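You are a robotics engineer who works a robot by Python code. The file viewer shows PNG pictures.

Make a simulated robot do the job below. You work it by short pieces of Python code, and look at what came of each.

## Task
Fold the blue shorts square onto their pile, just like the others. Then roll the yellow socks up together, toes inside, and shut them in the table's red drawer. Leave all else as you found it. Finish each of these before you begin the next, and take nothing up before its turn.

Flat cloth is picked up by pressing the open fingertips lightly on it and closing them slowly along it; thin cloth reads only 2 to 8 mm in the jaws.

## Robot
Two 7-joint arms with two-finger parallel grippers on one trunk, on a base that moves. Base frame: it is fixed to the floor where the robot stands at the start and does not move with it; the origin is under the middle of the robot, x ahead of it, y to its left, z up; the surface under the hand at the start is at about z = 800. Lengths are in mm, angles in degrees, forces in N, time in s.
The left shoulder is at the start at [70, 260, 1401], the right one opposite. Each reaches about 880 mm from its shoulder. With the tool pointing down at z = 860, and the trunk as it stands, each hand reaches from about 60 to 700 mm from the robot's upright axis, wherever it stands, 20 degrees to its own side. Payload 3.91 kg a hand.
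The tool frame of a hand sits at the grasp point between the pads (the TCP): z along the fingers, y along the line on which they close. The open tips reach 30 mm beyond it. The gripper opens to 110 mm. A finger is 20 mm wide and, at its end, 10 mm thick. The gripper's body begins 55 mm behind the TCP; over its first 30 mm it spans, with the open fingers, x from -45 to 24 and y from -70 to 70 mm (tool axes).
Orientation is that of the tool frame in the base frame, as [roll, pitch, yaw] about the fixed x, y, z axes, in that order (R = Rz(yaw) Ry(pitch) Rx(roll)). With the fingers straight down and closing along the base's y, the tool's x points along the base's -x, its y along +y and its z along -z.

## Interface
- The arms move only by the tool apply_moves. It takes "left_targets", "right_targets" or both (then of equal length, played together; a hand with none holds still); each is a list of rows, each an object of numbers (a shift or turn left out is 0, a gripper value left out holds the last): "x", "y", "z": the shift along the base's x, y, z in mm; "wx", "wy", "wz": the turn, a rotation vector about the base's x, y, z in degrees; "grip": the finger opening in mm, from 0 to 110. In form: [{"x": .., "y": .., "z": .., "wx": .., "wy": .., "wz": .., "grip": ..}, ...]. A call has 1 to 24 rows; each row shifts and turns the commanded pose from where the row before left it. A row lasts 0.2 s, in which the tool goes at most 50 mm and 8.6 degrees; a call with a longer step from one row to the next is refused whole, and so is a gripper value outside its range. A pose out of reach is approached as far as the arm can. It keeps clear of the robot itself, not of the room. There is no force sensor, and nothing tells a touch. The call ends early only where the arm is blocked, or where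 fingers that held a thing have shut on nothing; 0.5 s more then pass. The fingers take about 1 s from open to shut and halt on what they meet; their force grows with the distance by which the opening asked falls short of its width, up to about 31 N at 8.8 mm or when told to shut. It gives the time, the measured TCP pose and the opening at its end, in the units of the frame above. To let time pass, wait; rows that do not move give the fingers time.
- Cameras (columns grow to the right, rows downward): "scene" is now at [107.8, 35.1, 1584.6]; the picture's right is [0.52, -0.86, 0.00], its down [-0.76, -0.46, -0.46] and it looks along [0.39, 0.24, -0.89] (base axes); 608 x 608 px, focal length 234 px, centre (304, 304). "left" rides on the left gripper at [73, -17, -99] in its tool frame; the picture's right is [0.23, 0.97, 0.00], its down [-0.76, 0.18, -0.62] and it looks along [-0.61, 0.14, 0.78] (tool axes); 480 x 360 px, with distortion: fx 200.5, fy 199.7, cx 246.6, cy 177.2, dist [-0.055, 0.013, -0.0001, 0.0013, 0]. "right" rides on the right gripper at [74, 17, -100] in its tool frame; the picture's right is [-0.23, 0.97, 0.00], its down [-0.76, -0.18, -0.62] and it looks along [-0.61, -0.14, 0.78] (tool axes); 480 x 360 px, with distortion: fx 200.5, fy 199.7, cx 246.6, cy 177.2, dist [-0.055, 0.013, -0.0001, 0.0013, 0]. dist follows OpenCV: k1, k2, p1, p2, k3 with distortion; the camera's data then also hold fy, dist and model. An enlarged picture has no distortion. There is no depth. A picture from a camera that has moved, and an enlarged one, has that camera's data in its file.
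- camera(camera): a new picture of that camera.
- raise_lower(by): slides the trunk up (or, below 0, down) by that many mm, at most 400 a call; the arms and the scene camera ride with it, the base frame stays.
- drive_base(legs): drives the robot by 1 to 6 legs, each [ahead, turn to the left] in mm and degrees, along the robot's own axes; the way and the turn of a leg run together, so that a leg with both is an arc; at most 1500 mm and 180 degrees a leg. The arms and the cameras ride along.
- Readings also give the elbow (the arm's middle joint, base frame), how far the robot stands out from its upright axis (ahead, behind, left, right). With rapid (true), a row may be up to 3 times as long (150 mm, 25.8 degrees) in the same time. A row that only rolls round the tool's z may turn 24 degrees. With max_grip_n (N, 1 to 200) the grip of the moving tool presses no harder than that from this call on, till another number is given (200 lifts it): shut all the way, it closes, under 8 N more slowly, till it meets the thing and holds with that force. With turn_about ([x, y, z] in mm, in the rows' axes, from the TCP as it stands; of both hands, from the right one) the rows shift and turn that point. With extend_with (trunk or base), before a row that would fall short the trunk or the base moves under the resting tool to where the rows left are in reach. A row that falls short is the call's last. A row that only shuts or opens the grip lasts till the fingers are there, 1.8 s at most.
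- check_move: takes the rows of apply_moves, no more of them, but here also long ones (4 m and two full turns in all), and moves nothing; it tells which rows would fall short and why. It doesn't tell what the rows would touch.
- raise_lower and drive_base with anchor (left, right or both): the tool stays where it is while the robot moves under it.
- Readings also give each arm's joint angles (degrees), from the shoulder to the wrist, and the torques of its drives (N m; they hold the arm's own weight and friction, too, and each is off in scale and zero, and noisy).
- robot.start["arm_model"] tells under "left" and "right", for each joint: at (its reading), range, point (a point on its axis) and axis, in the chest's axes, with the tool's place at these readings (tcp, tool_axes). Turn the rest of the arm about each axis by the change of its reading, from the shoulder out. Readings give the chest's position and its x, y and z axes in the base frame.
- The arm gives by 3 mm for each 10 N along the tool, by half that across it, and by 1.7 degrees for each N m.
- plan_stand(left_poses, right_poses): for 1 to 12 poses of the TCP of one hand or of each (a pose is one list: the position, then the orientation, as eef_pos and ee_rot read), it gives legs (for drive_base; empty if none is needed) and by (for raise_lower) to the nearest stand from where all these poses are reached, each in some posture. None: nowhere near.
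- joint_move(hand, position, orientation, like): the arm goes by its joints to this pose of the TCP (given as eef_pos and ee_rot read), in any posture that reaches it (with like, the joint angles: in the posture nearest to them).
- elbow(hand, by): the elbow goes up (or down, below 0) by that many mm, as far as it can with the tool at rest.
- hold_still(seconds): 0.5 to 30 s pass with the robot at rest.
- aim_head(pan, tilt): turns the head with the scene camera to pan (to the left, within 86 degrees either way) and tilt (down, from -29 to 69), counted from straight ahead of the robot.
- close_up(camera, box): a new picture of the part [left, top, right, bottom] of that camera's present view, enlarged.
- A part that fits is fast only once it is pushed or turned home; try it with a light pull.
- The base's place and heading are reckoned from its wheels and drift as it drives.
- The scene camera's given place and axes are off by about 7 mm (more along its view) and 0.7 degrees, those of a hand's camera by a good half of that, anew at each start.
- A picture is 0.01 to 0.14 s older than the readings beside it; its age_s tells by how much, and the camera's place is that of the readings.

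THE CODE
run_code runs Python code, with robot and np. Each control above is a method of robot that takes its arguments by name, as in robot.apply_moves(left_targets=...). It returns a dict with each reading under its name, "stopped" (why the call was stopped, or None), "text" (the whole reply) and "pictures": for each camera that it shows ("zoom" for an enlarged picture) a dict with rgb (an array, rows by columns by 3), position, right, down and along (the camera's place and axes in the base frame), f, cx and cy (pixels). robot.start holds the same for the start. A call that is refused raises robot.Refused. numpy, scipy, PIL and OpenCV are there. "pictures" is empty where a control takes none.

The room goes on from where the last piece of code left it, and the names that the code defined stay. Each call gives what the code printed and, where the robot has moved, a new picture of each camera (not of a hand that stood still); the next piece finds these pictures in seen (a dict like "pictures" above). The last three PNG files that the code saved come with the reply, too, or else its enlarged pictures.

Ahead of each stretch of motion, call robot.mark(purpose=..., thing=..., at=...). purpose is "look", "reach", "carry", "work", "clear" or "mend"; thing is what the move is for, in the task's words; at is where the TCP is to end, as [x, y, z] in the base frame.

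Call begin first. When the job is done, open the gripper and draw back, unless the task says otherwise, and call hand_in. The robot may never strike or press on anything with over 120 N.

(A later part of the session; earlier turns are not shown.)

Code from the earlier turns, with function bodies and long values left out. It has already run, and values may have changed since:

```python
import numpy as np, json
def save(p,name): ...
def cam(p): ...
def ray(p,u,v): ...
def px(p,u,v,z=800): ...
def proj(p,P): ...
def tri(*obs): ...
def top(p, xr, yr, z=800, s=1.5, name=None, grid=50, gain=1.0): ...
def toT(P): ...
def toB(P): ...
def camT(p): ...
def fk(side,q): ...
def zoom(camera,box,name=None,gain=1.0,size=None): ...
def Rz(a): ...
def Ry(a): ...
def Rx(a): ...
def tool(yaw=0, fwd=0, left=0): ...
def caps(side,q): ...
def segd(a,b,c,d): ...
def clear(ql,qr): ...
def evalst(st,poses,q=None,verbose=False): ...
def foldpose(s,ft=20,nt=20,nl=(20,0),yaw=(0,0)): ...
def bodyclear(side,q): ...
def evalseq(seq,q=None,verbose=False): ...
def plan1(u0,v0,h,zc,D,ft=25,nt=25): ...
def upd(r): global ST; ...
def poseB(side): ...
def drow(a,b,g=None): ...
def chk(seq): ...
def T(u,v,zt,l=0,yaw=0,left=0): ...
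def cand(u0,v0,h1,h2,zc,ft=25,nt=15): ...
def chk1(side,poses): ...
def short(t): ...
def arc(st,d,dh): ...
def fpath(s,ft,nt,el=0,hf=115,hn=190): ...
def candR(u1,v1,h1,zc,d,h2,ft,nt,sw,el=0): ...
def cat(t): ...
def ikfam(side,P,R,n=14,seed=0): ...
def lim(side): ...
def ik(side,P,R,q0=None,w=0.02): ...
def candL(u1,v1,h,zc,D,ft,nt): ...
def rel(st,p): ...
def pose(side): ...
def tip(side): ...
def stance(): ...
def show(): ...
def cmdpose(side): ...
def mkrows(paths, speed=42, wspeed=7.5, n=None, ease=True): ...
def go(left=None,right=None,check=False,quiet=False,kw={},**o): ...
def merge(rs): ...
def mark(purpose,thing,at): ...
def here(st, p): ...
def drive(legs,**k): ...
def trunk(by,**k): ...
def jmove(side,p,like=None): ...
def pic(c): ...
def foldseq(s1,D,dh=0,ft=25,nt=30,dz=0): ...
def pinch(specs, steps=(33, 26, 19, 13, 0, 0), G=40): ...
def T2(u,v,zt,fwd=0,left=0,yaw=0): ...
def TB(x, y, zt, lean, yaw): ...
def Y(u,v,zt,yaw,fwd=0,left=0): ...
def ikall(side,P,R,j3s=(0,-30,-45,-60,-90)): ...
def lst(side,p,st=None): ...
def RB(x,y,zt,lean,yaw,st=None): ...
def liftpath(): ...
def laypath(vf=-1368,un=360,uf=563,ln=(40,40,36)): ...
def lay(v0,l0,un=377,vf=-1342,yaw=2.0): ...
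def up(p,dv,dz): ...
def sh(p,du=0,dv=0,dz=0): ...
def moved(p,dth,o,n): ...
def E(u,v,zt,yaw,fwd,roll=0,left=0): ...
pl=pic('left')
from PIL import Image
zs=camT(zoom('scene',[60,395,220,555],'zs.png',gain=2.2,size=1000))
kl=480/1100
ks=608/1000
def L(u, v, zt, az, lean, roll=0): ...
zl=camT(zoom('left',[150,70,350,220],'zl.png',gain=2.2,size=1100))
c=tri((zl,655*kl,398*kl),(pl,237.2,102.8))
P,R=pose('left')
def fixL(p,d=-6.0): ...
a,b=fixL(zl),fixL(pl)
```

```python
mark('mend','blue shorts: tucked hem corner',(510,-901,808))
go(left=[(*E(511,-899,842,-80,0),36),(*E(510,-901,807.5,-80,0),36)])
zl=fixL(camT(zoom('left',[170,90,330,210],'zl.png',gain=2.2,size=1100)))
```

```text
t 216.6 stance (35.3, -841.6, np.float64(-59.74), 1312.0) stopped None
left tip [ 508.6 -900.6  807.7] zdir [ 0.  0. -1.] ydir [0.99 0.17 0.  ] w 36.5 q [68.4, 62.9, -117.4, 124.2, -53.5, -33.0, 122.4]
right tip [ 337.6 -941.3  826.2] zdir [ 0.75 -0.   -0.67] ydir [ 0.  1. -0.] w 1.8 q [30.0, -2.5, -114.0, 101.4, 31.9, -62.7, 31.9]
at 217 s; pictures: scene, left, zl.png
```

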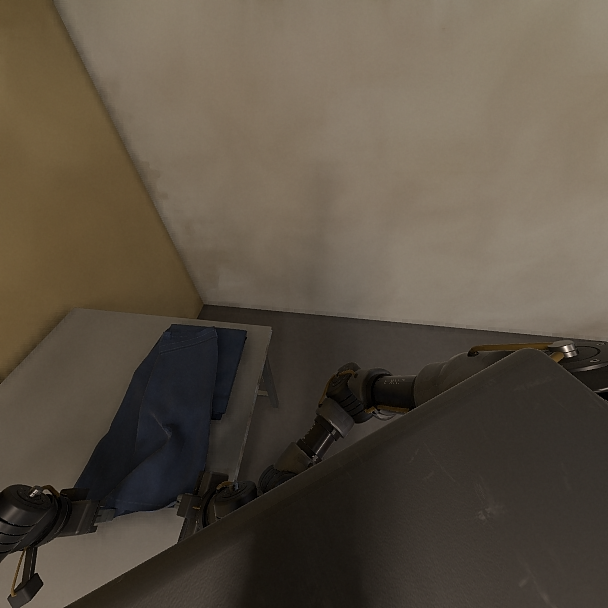

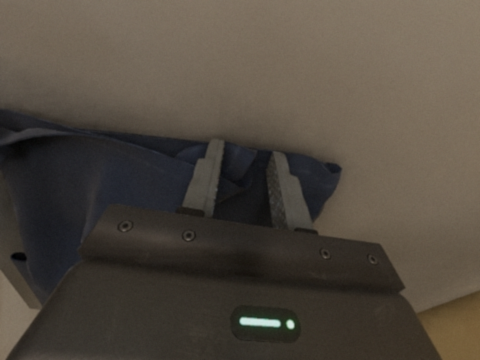

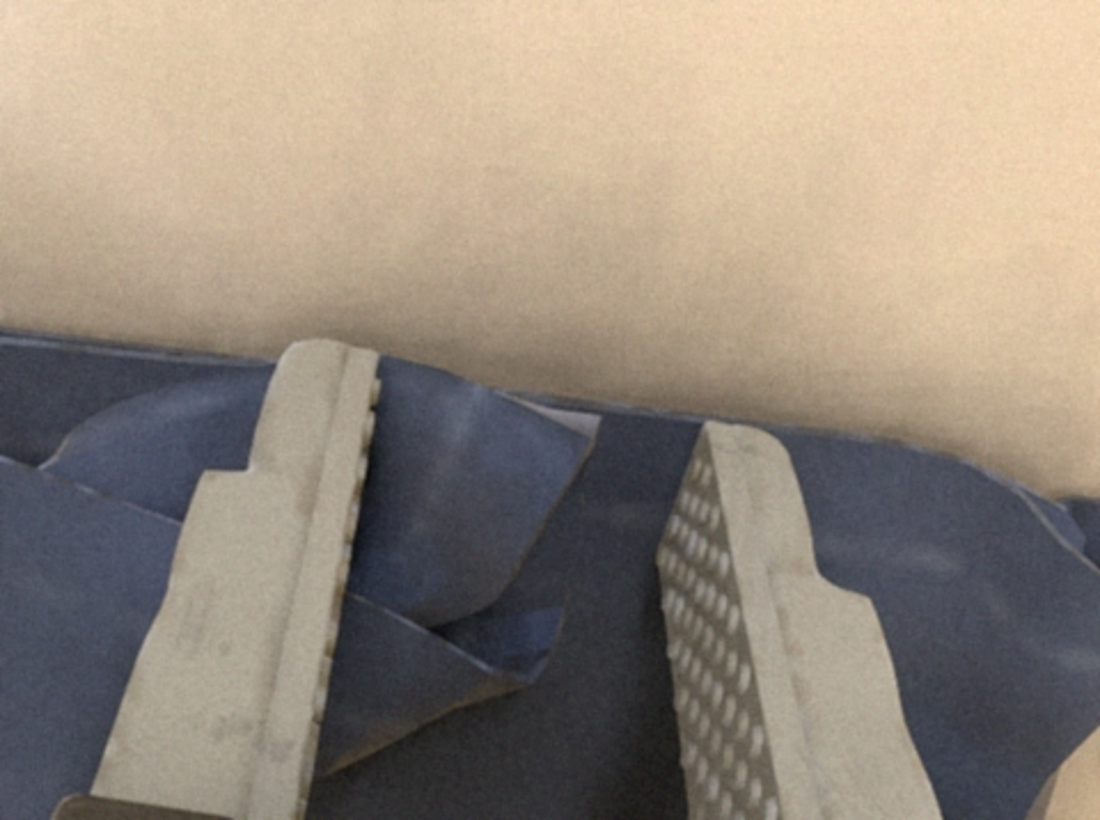

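```python
pinch(dict(left=[-12,-2,0]),steps=(28,20,12,0,0),G=36)
go(left=[E(505,-897,840,-88,0)],speed=25)
zl=fixL(camT(zoom('left',[150,70,350,220],'zl.png',gain=2.2,size=1100)))
```

```text
t 217.7 stance (35.3, -841.6, np.float64(-59.74), 1312.0) stopped None
left tip [ 496.7 -903.3  808.3] zdir [ 0.  0. -1.] ydir [0.99 0.17 0.  ] w 3.8 q [67.9, 61.3, -117.4, 125.5, -54.4, -34.5, 125.3]
right tip [ 337.6 -941.5  826.2] zdir [ 0.75 -0.   -0.67] ydir [ 0.  1. -0.] w 1.8 q [30.0, -2.5, -114.0, 101.4, 31.9, -62.7, 31.9]
t 218.6 stance (35.3, -841.6, np.float64(-59.74), 1312.0) stopped None
left tip [ 503.8 -897.7  840.1] zdir [ 0. -0. -1.] ydir [1.   0.03 0.  ] w 3.8 q [72.3, 64.6, -116.6, 130.2, -59.5, -32.3, 120.1]
right tip [ 337.7 -941.6  826. ] zdir [ 0.75 -0.   -0.67] ydir [ 0.  1. -0.] w 1.8 q [30.0, -2.5, -114.0, 101.4, 31.9, -62.7, 31.9]
at 219 s; pictures: scene, left, zl.png
```

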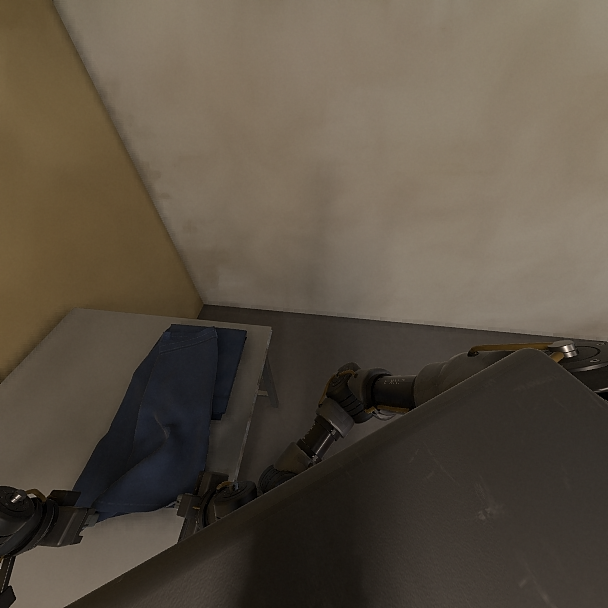

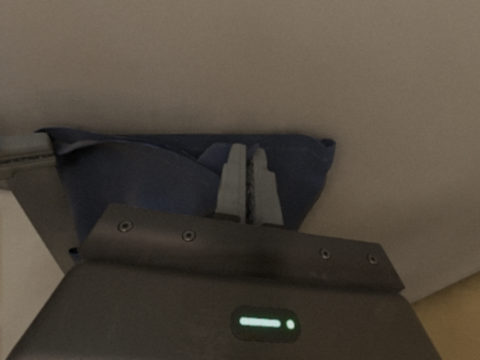

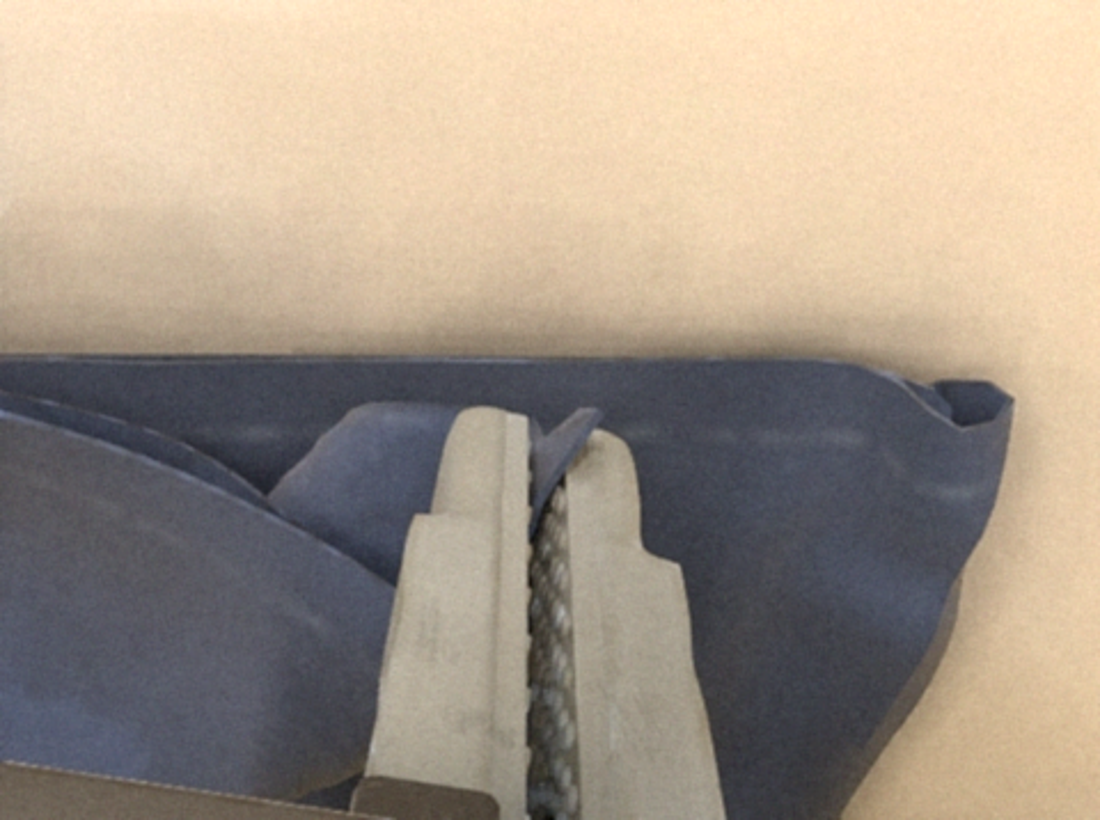

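```python
mark('mend','blue shorts: pull the pleat out of the inner leg',(568,-868,875))
go(left=[E(522,-870,885,-130,0),E(568,-868,875,-185,0)],speed=25)
zl=fixL(camT(zoom('left',[60,0,420,270],'zl.png',gain=2.2,size=1100)))
zs=camT(zoom('scene',[50,310,280,540],'zs.png',gain=2.2,size=1000))
```

```text
t 222.0 stance (35.3, -841.6, np.float64(-59.74), 1311.2) stopped None
left tip [ 564.9 -869.1  874.9] zdir [-0.01 -0.   -1.  ] ydir [-0.09 -1.    0.  ] w 3.8 q [79.8, 77.6, -115.4, 127.9, -61.7, -22.2, 9.8]
right tip [ 339.7 -940.6  827.5] zdir [ 0.75  0.   -0.66] ydir [-0.  1.  0.] w 1.8 q [29.9, -2.5, -113.4, 101.5, 30.9, -62.3, 32.2]
at 222 s; pictures: scene, left, zl.png, zs.png
```

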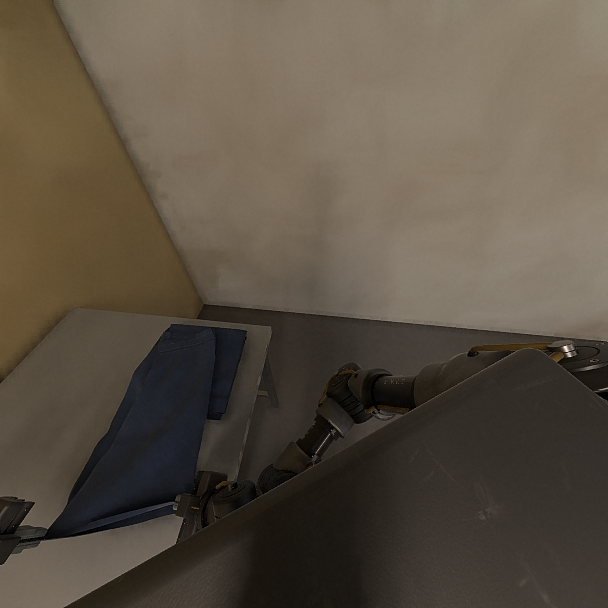

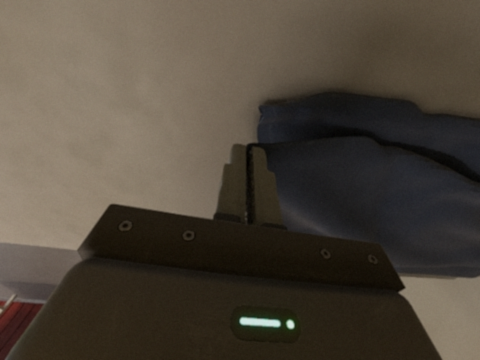

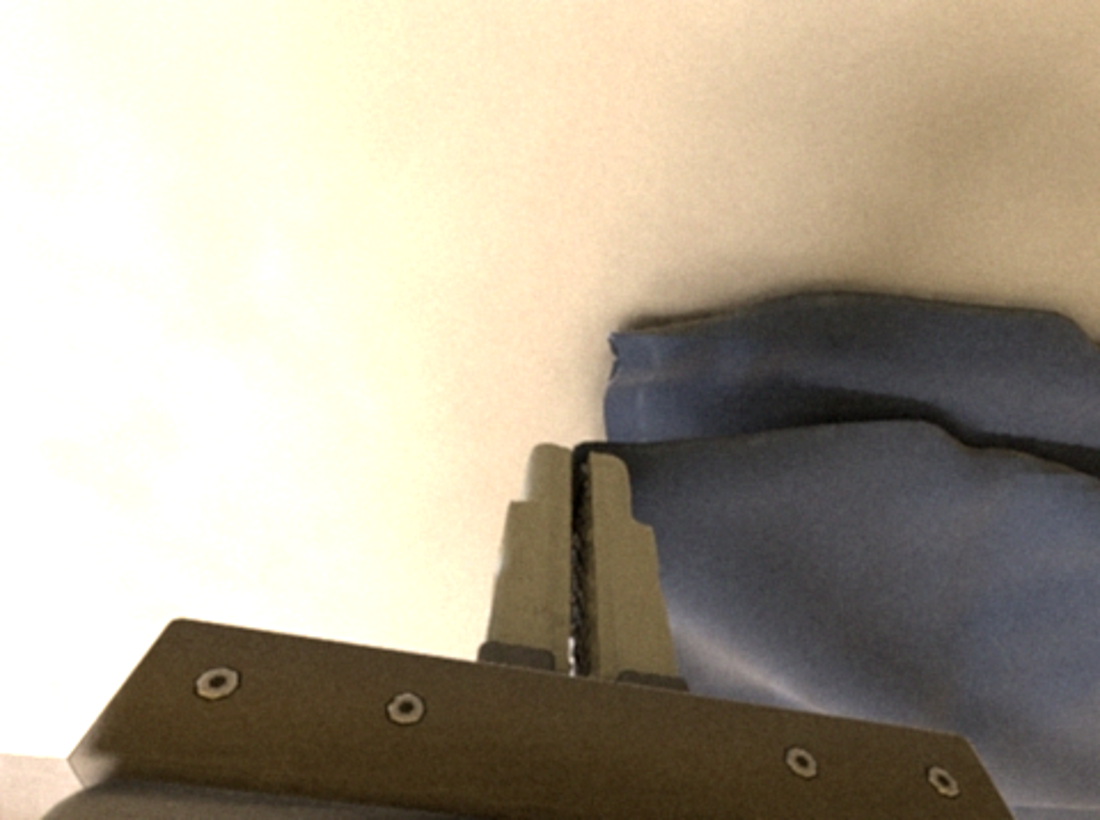

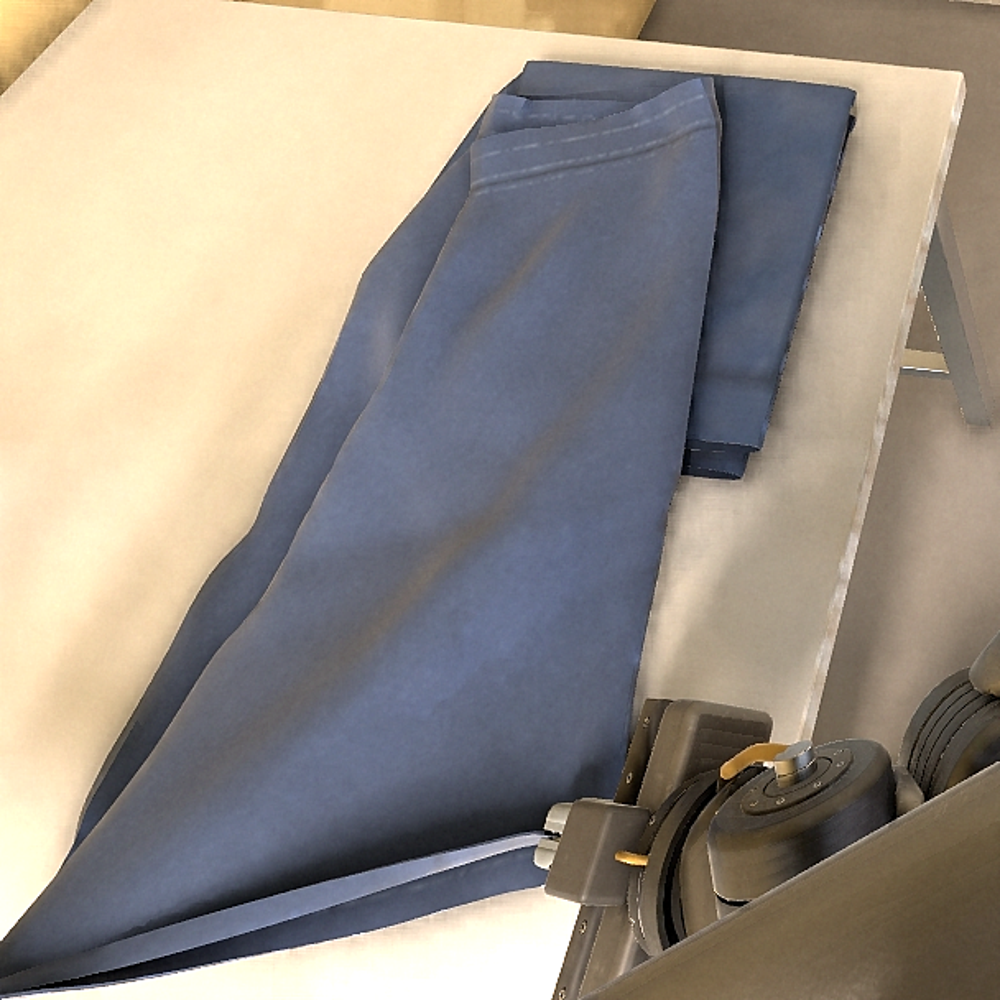

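```python
top(zs,(250,680),(-1480,-830),z=815,s=1.7,name='t.png',gain=2.2)
pl=fixL(pic('left')); pr=pic('right')
top(pl,(400,680),(-1300,-830),z=804,s=2,name='t2.png',gain=2.2)
Image.fromarray(np.clip(pr['rgb']*1.8,0,255).astype(np.uint8)).resize((960,720)).save('r.png')
```

```text
at 222 s; pictures: t.png, t2.png, r.png
```

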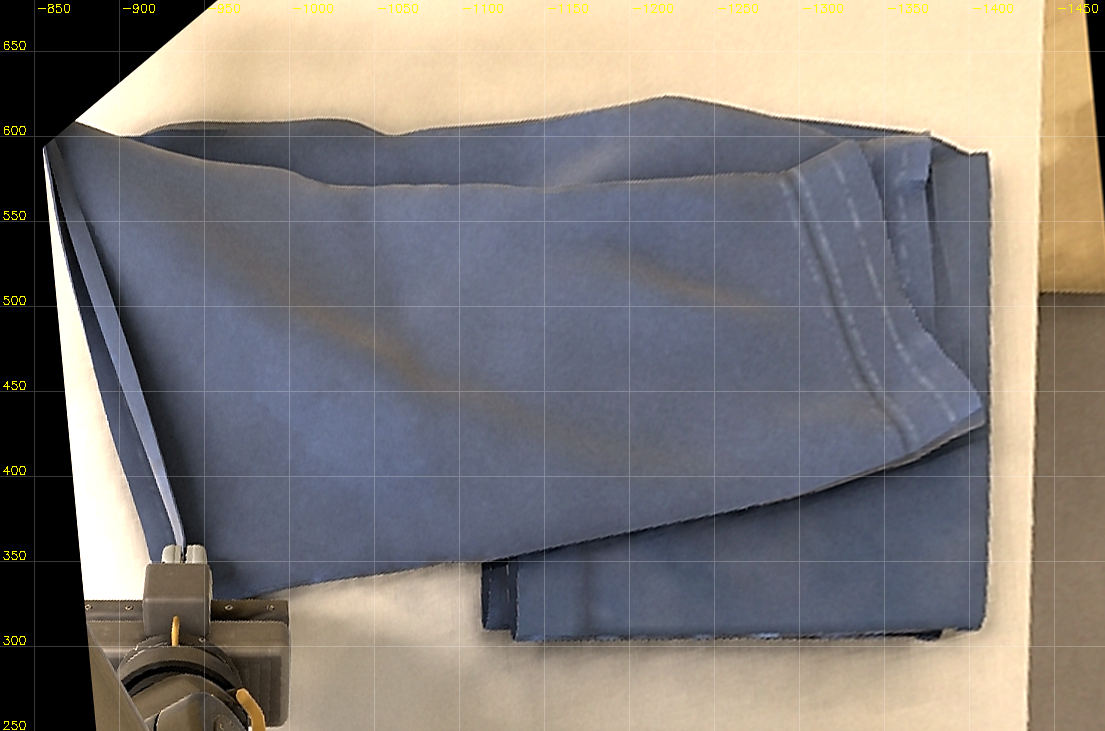

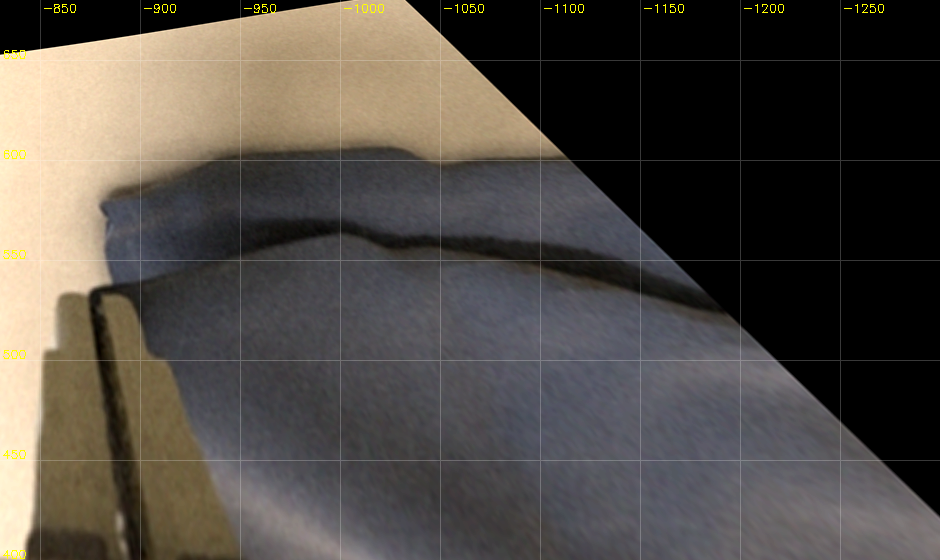

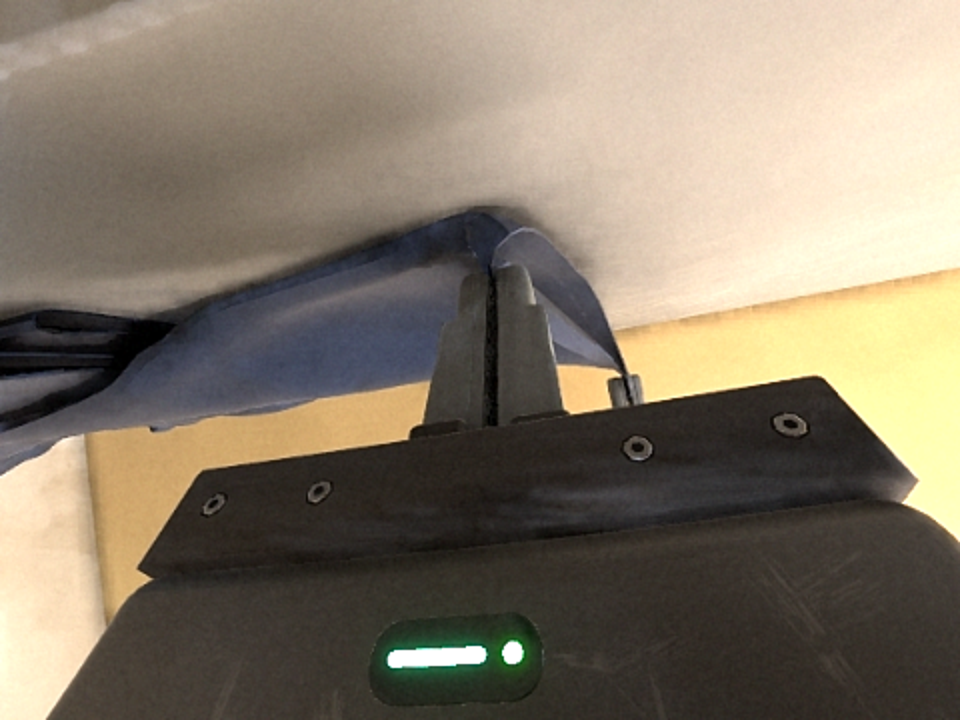

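```python
mark('mend','blue shorts: lay the inner hem on the lower one',(572,-886,816))
go(left=[E(590,-894,858,-188,0),E(582,-890,830,-190,0),E(572,-886,815,-190,0)],
   right=[E(358,-948,838,0,48),E(350,-946,826,0,48),E(340,-943,820,0,48)],speed=22)
zs=camT(zoom('scene',[50,310,280,540],'zs.png',gain=2.2,size=1000))
top(zs,(250,680),(-1480,-830),z=815,s=1.7,name='t.png',gain=2.2)
```

```text
t 223.8 stance (35.3, -841.6, np.float64(-59.74), 1312.2) stopped None
left tip [ 570.4 -885.9  815.2] zdir [-0.  0. -1.] ydir [-0.18 -0.98 -0.  ] w 3.5 q [72.4, 70.5, -118.2, 117.5, -50.9, -24.1, -0.5]
right tip [ 340.8 -942.   820.4] zdir [ 0.74 -0.   -0.67] ydir [-0.  1. -0.] w 1.8 q [29.5, -2.4, -113.0, 100.0, 29.6, -61.4, 33.2]
at 224 s; pictures: scene, right, left, zs.png, t.png
```

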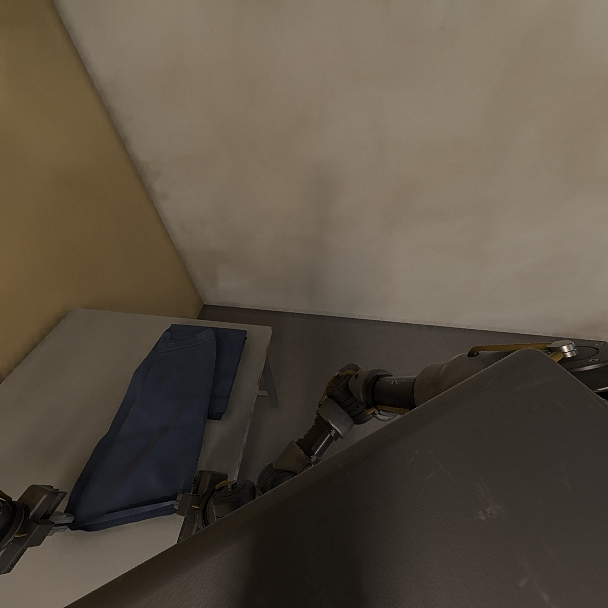

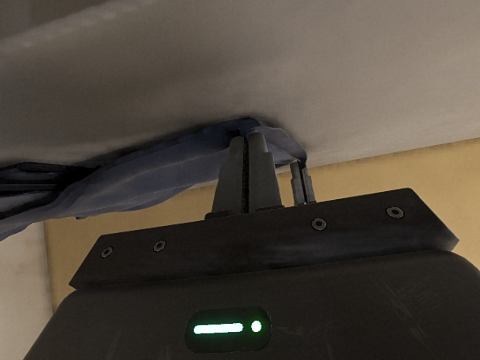

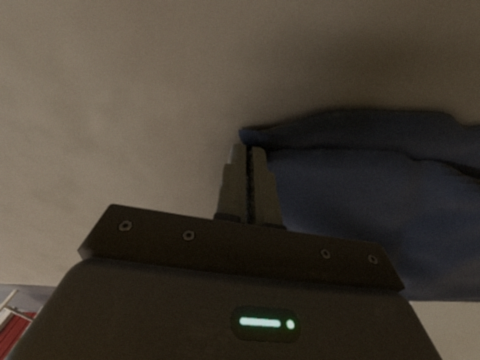

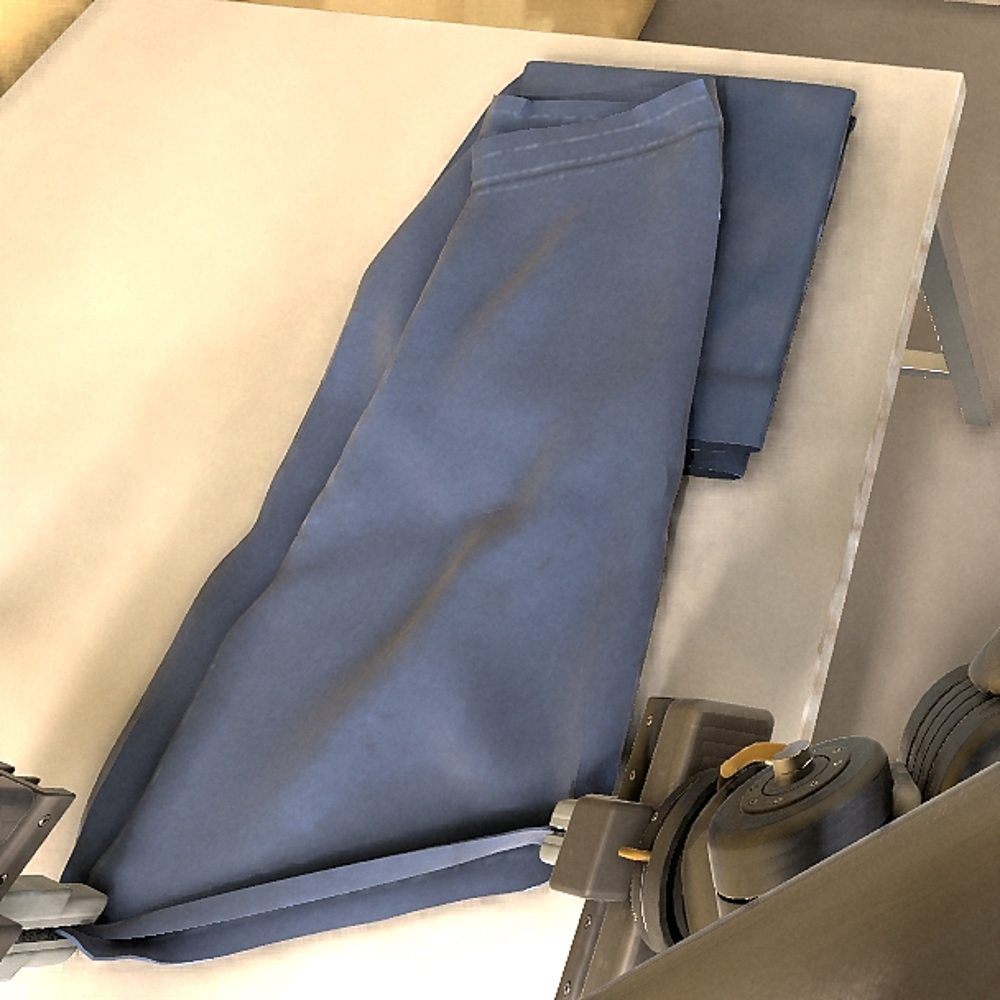

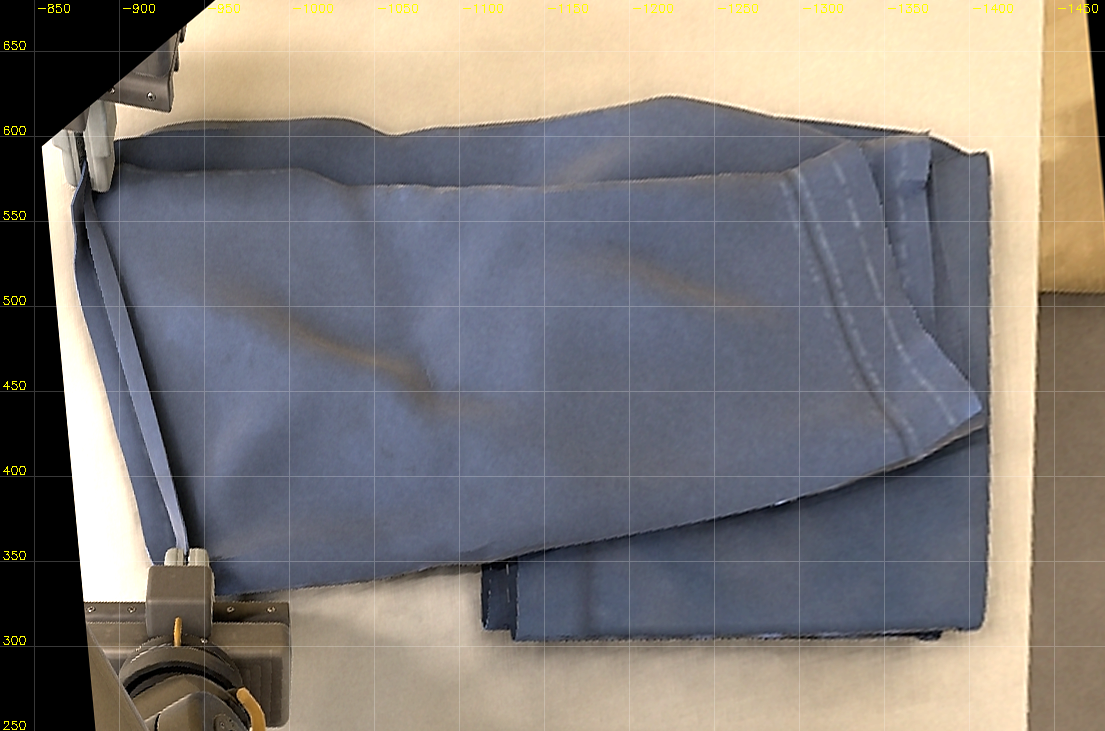

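```python
mark('clear','blue shorts: hem',(560,-880,900))
upd(robot.apply_moves(left_targets=[dict(grip=14)],right_targets=[dict(grip=14)]))
go(left=[(*E(567,-858,813,-190,0),14),(*E(560,-860,850,-188,0),30),(*E(550,-930,925,-180,0),60)],
   right=[(*E(335,-916,817,0,48),14),(*E(325,-915,850,0,47),30),(*E(325,-990,925,0,45),50)],speed=30)
zs=camT(zoom('scene',[50,310,280,540],'zs.png',gain=2.2,size=1000))
top(zs,(250,680),(-1480,-830),z=815,s=1.7,name='t.png',gain=2.2)
```

```text
t 227.0 stance (35.3, -841.6, np.float64(-59.74), 1312.2) stopped None
left tip [ 548.8 -930.4  925.2] zdir [-0. -0. -1.] ydir [-0. -1.  0.] w 59.5 q [88.5, 68.2, -112.2, 132.0, -72.3, -16.0, 31.1]
right tip [ 324.1 -990.1  925.2] zdir [ 0.71  0.   -0.71] ydir [-0.  1.  0.] w 49.8 q [21.6, 1.1, -90.7, 120.0, 26.7, -80.1, 10.5]
at 227 s; pictures: scene, right, left, zs.png, t.png
```

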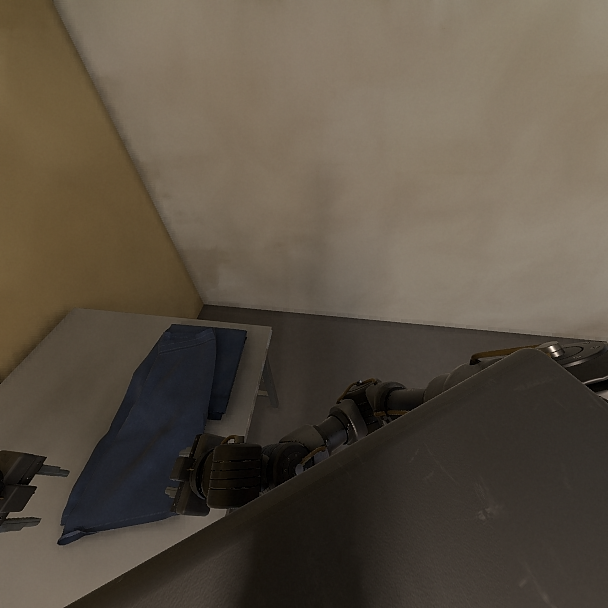

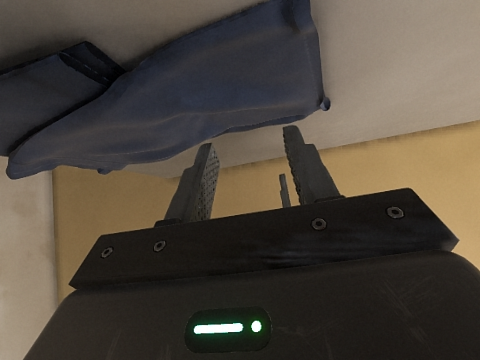

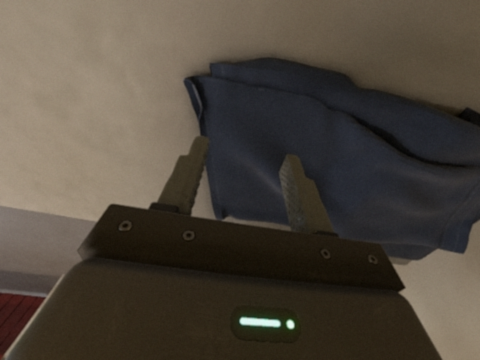

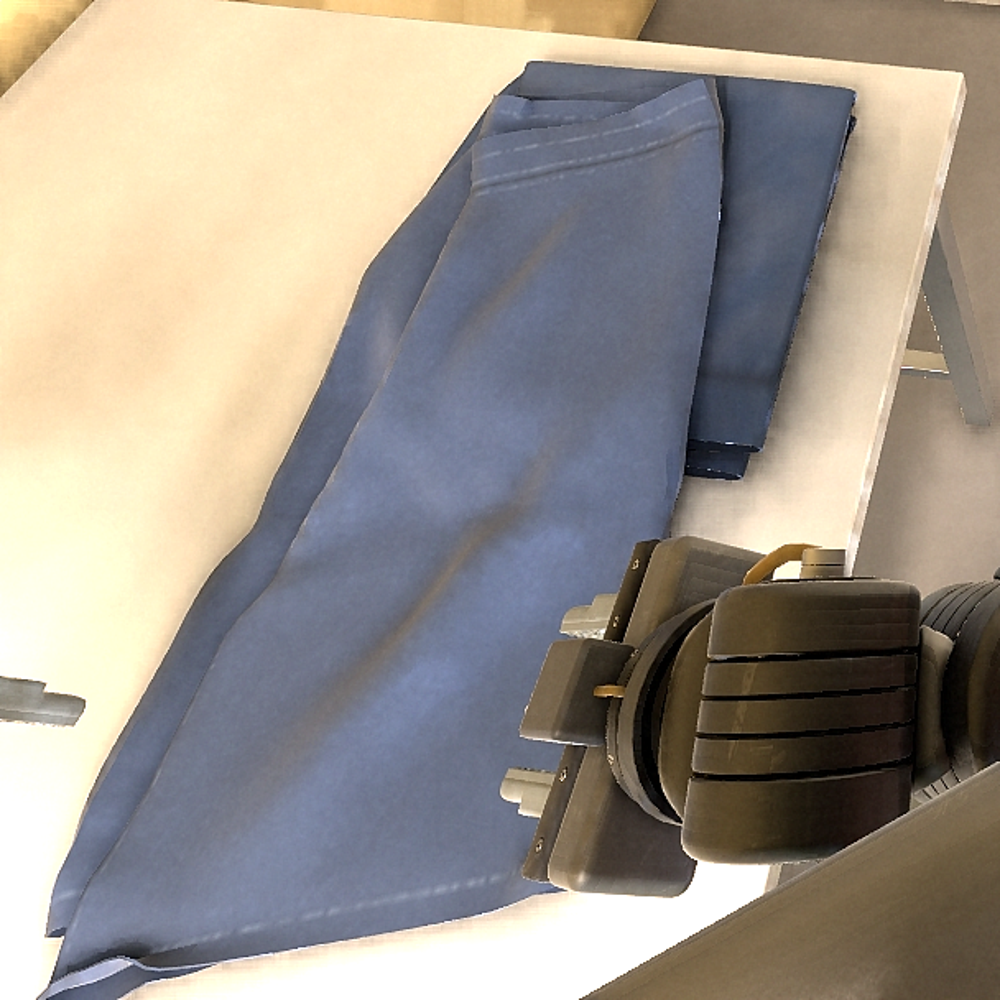

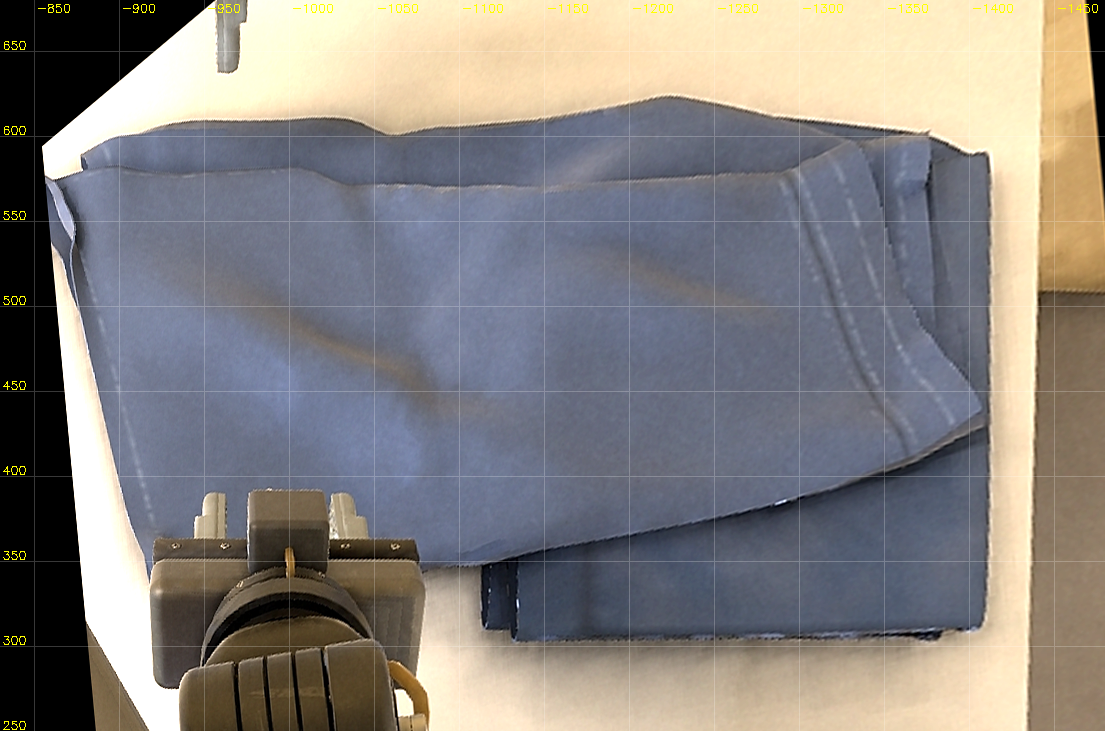

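```python
st=arc(stance(),135,0); print(st)
def seqW(st,lf=-10,rf=30):
    return [(st,E(548,-1365,900,-168,lf),E(440,-1395,900,12,rf)),
     (st,E(548,-1365,834,-168,lf),E(440,-1395,839,12,rf)),
     (st,E(505,-1430,910,-175,lf),E(392,-1440,915,5,rf)),
     (st,E(455,-1500,1000,-180,lf),E(338,-1500,1005,0,rf)),
     (st,E(452,-1510,1100,-180,lf),E(335,-1510,1105,0,rf)),
     (st,E(452,-1400,1070,-180,lf),E(335,-1400,1075,0,rf)),
     (st,E(452,-1270,1000,-180,lf),E(335,-1270,1005,0,rf)),
     (st,E(452,-1170,900,-180,lf),E(335,-1170,905,0,rf)),
     (st,E(452,-1135,850,-180,lf),E(335,-1135,855,0,rf)),
     (st,E(452,-1090,850,-180,lf),E(335,-1090,855,0,rf))]
for lf,rf in((-10,30),(0,40),(-15,20)):
    print(lf,rf,chk(seqW(st,lf,rf))['text'])
```

```text
(np.float64(103.32983950977696), np.float64(-958.205921531773), np.float64(-59.74), 1312.2)
-10 30 every row is in reach
0 40 every row is in reach
-15 20 every row is in reach
at 227 s; pictures: scene
```

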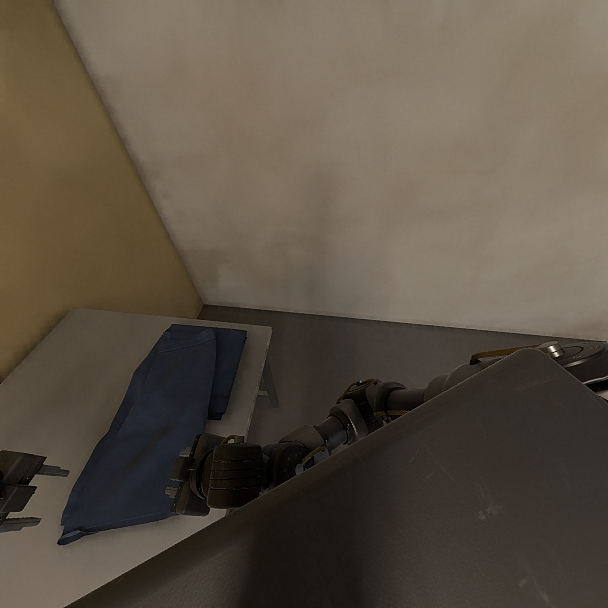

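```python
zsA=camT(zoom('scene',[150,312,260,372],'za.png',gain=2.2,size=1100))
mark('reach','blue shorts: waistband',(548,-1365,900))
drive([[135,0]])
ps=pic('scene')
c=proj(ps,np.array([[500,-1370,835.]]))[0]; print(c)
zsB=camT(zoom('scene',[c[0]-55,c[1]-35,c[0]+55,c[1]+35],'zb.png',gain=2.2,size=1100))
print(zsA['rgb'].shape,zsB['rgb'].shape)
```

```text
t 228.5 stance (100.7, -962.0, np.float64(-59.54), 1312.3) stopped None
left tip [  615.1 -1043.4   926.5] zdir [ 0. -0. -1.] ydir [-0. -1.  0.] w 59.5 q [88.6, 68.2, -112.3, 132.0, -72.3, -16.0, 31.0]
right tip [  390.4 -1102.7   926.4] zdir [ 0.71  0.   -0.71] ydir [-0.  1. -0.] w 49.8 q [21.5, 1.1, -90.7, 120.0, 26.7, -80.1, 10.5]
[194.94207974 365.28946231]
(608, 608, 3) (608, 608, 3)
at 228 s; pictures: scene, right, left, za.png, zb.png
```

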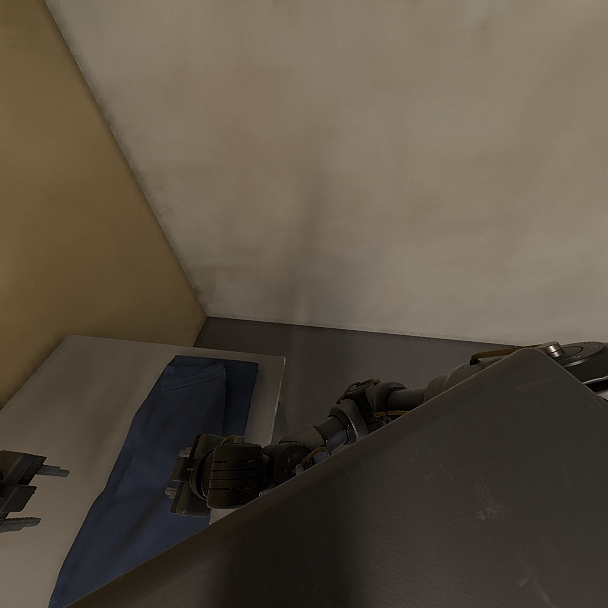

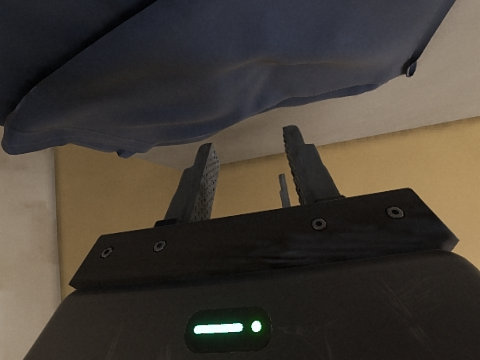

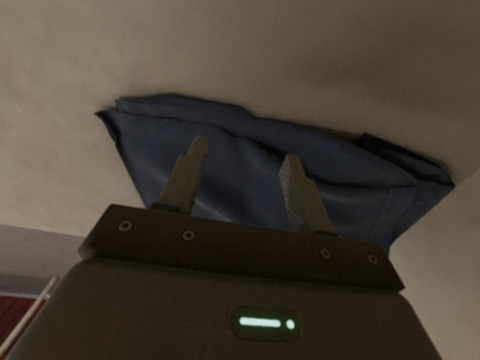

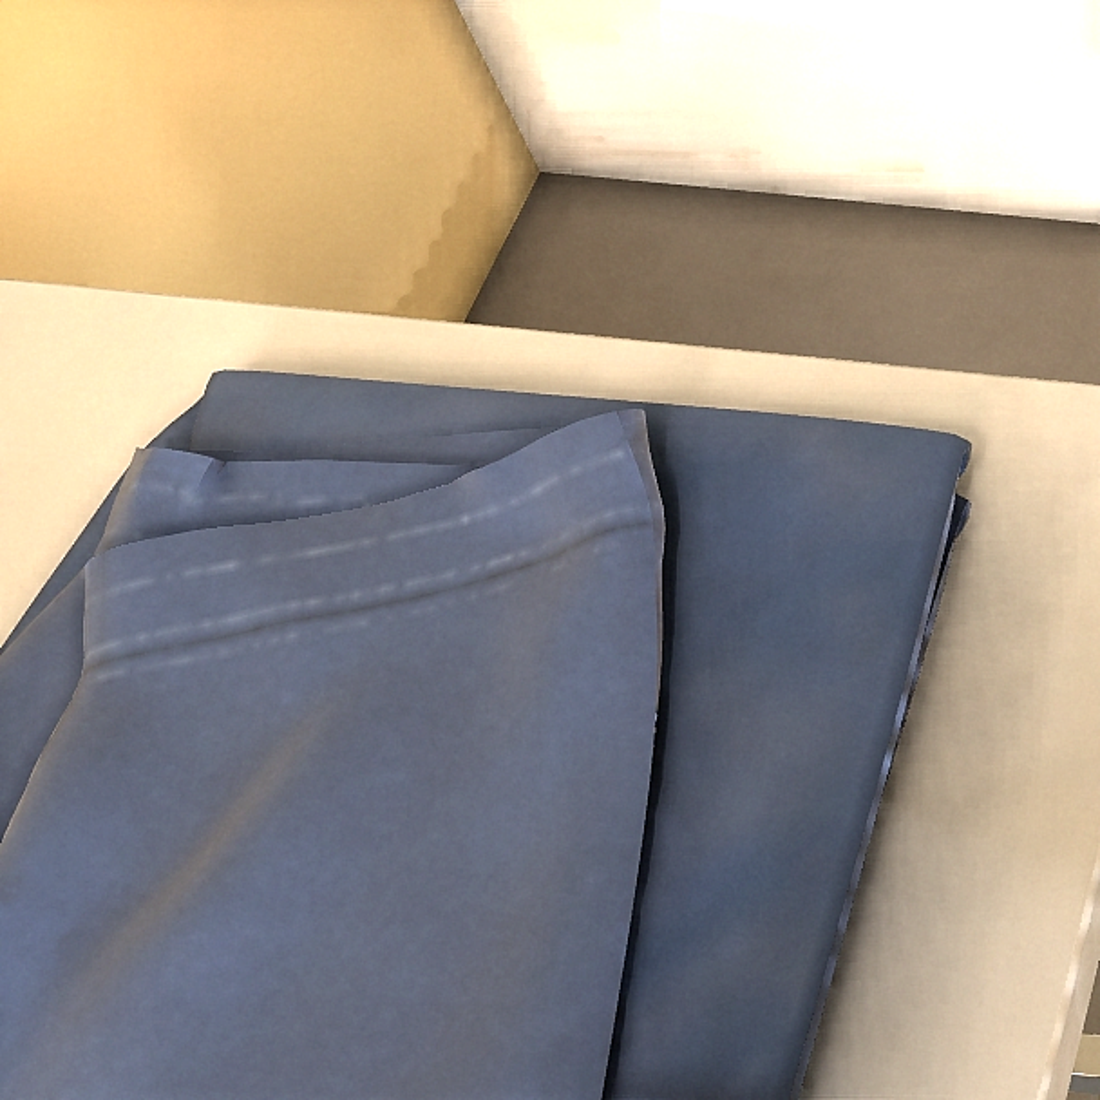

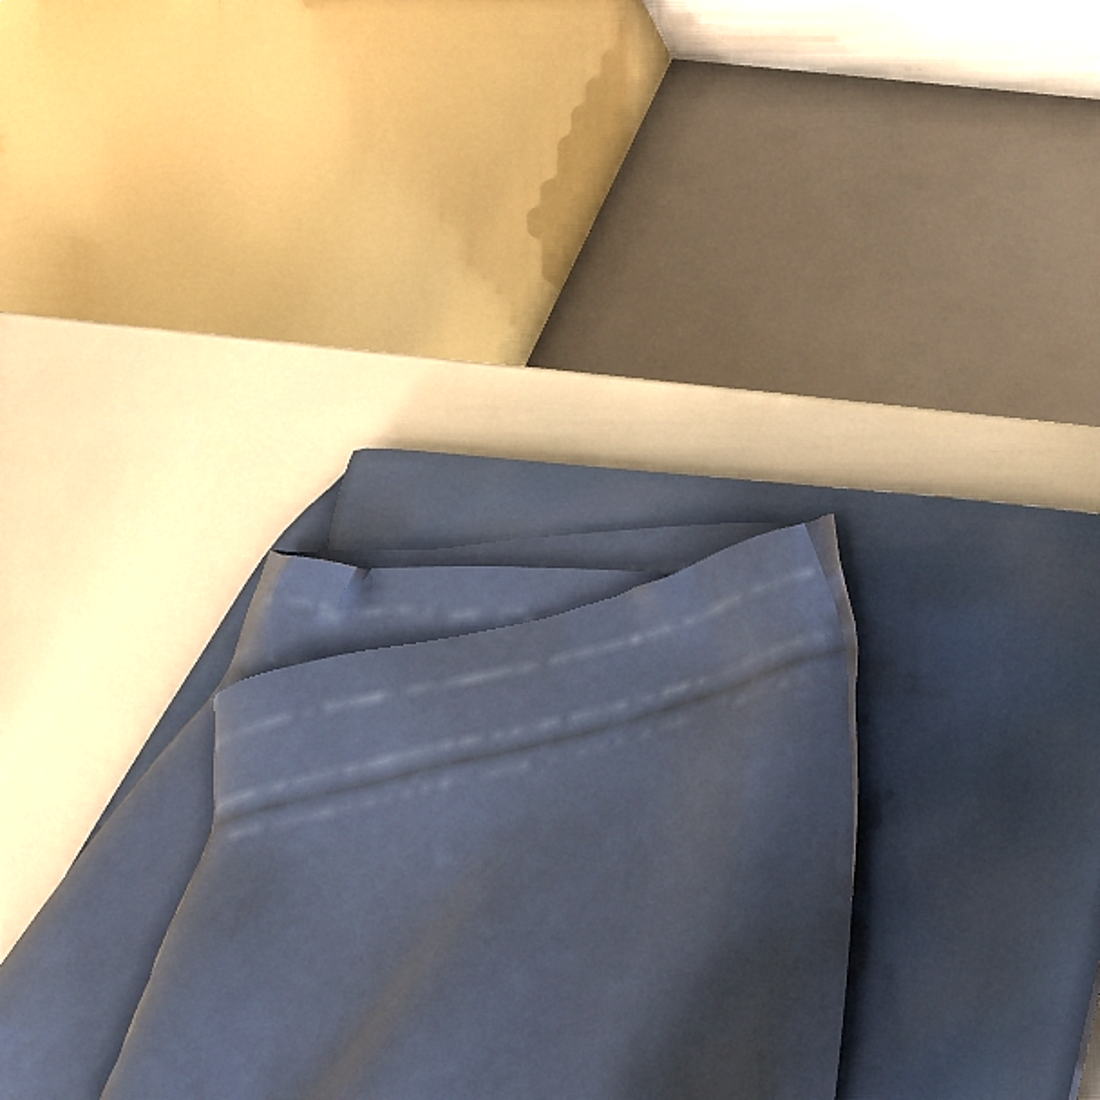

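```python
k=608/1100
for n,a,b in(('upper corner',(95,555),(220,690)),('upper seam end',(85,668),(216,820)),('lower corner',(137,450),(272,551)),('kink',(222,462),(368,568)),('centre',(620,411),(805,522)),('fold end',(643,409),(833,515)),('pile corner',(215,372),(355,451)),('line',(192,447),(329,549))):
    X=tri((zsA,a[0]*k,a[1]*k),(zsB,b[0]*k,b[1]*k)); print(n,X,px(zsB,b[0]*k,b[1]*k,835))
zl=fixL(camT(zoom('left',[340,110,480,230],'zl.png',gain=2.5,size=1100)))
zr=camT(zoom('right',[0,90,160,190],'zr.png',gain=2.5,size=1100))
```

```text
upper corner (array([  560. , -1307.6,   864.6]), [1.1, 1.1]) [  580.8 -1317.6   835. ]
upper seam end (array([  553.7, -1276.2,   849.8]), [0.2, 0.2]) [  563.4 -1280.5   835. ]
lower corner (array([  575.9, -1355.6,   849.9]), [0.2, 0.2]) [  586.1 -1361.7   835. ]
kink (array([  541.6, -1350.9,   854.7]), [0.0, 0.0]) [  553.9 -1359.    835. ]
centre (array([  403.3, -1365.5,   881.7]), [0.8, 0.8]) [  424.2 -1386.3   835. ]
fold end (array([  398.9, -1371. ,   875.6]), [0.3, 0.3]) [  416.2 -1389.4   835. ]
pile corner (array([  571.9, -1394.8,   840.1]), [0.4, 0.4]) [  575.7 -1397.1   835. ]
line (array([  557.1, -1357.1,   851.9]), [0.7, 0.7]) [  568.8 -1364.    835. ]
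at 228 s; pictures: zl.png, zr.png
```

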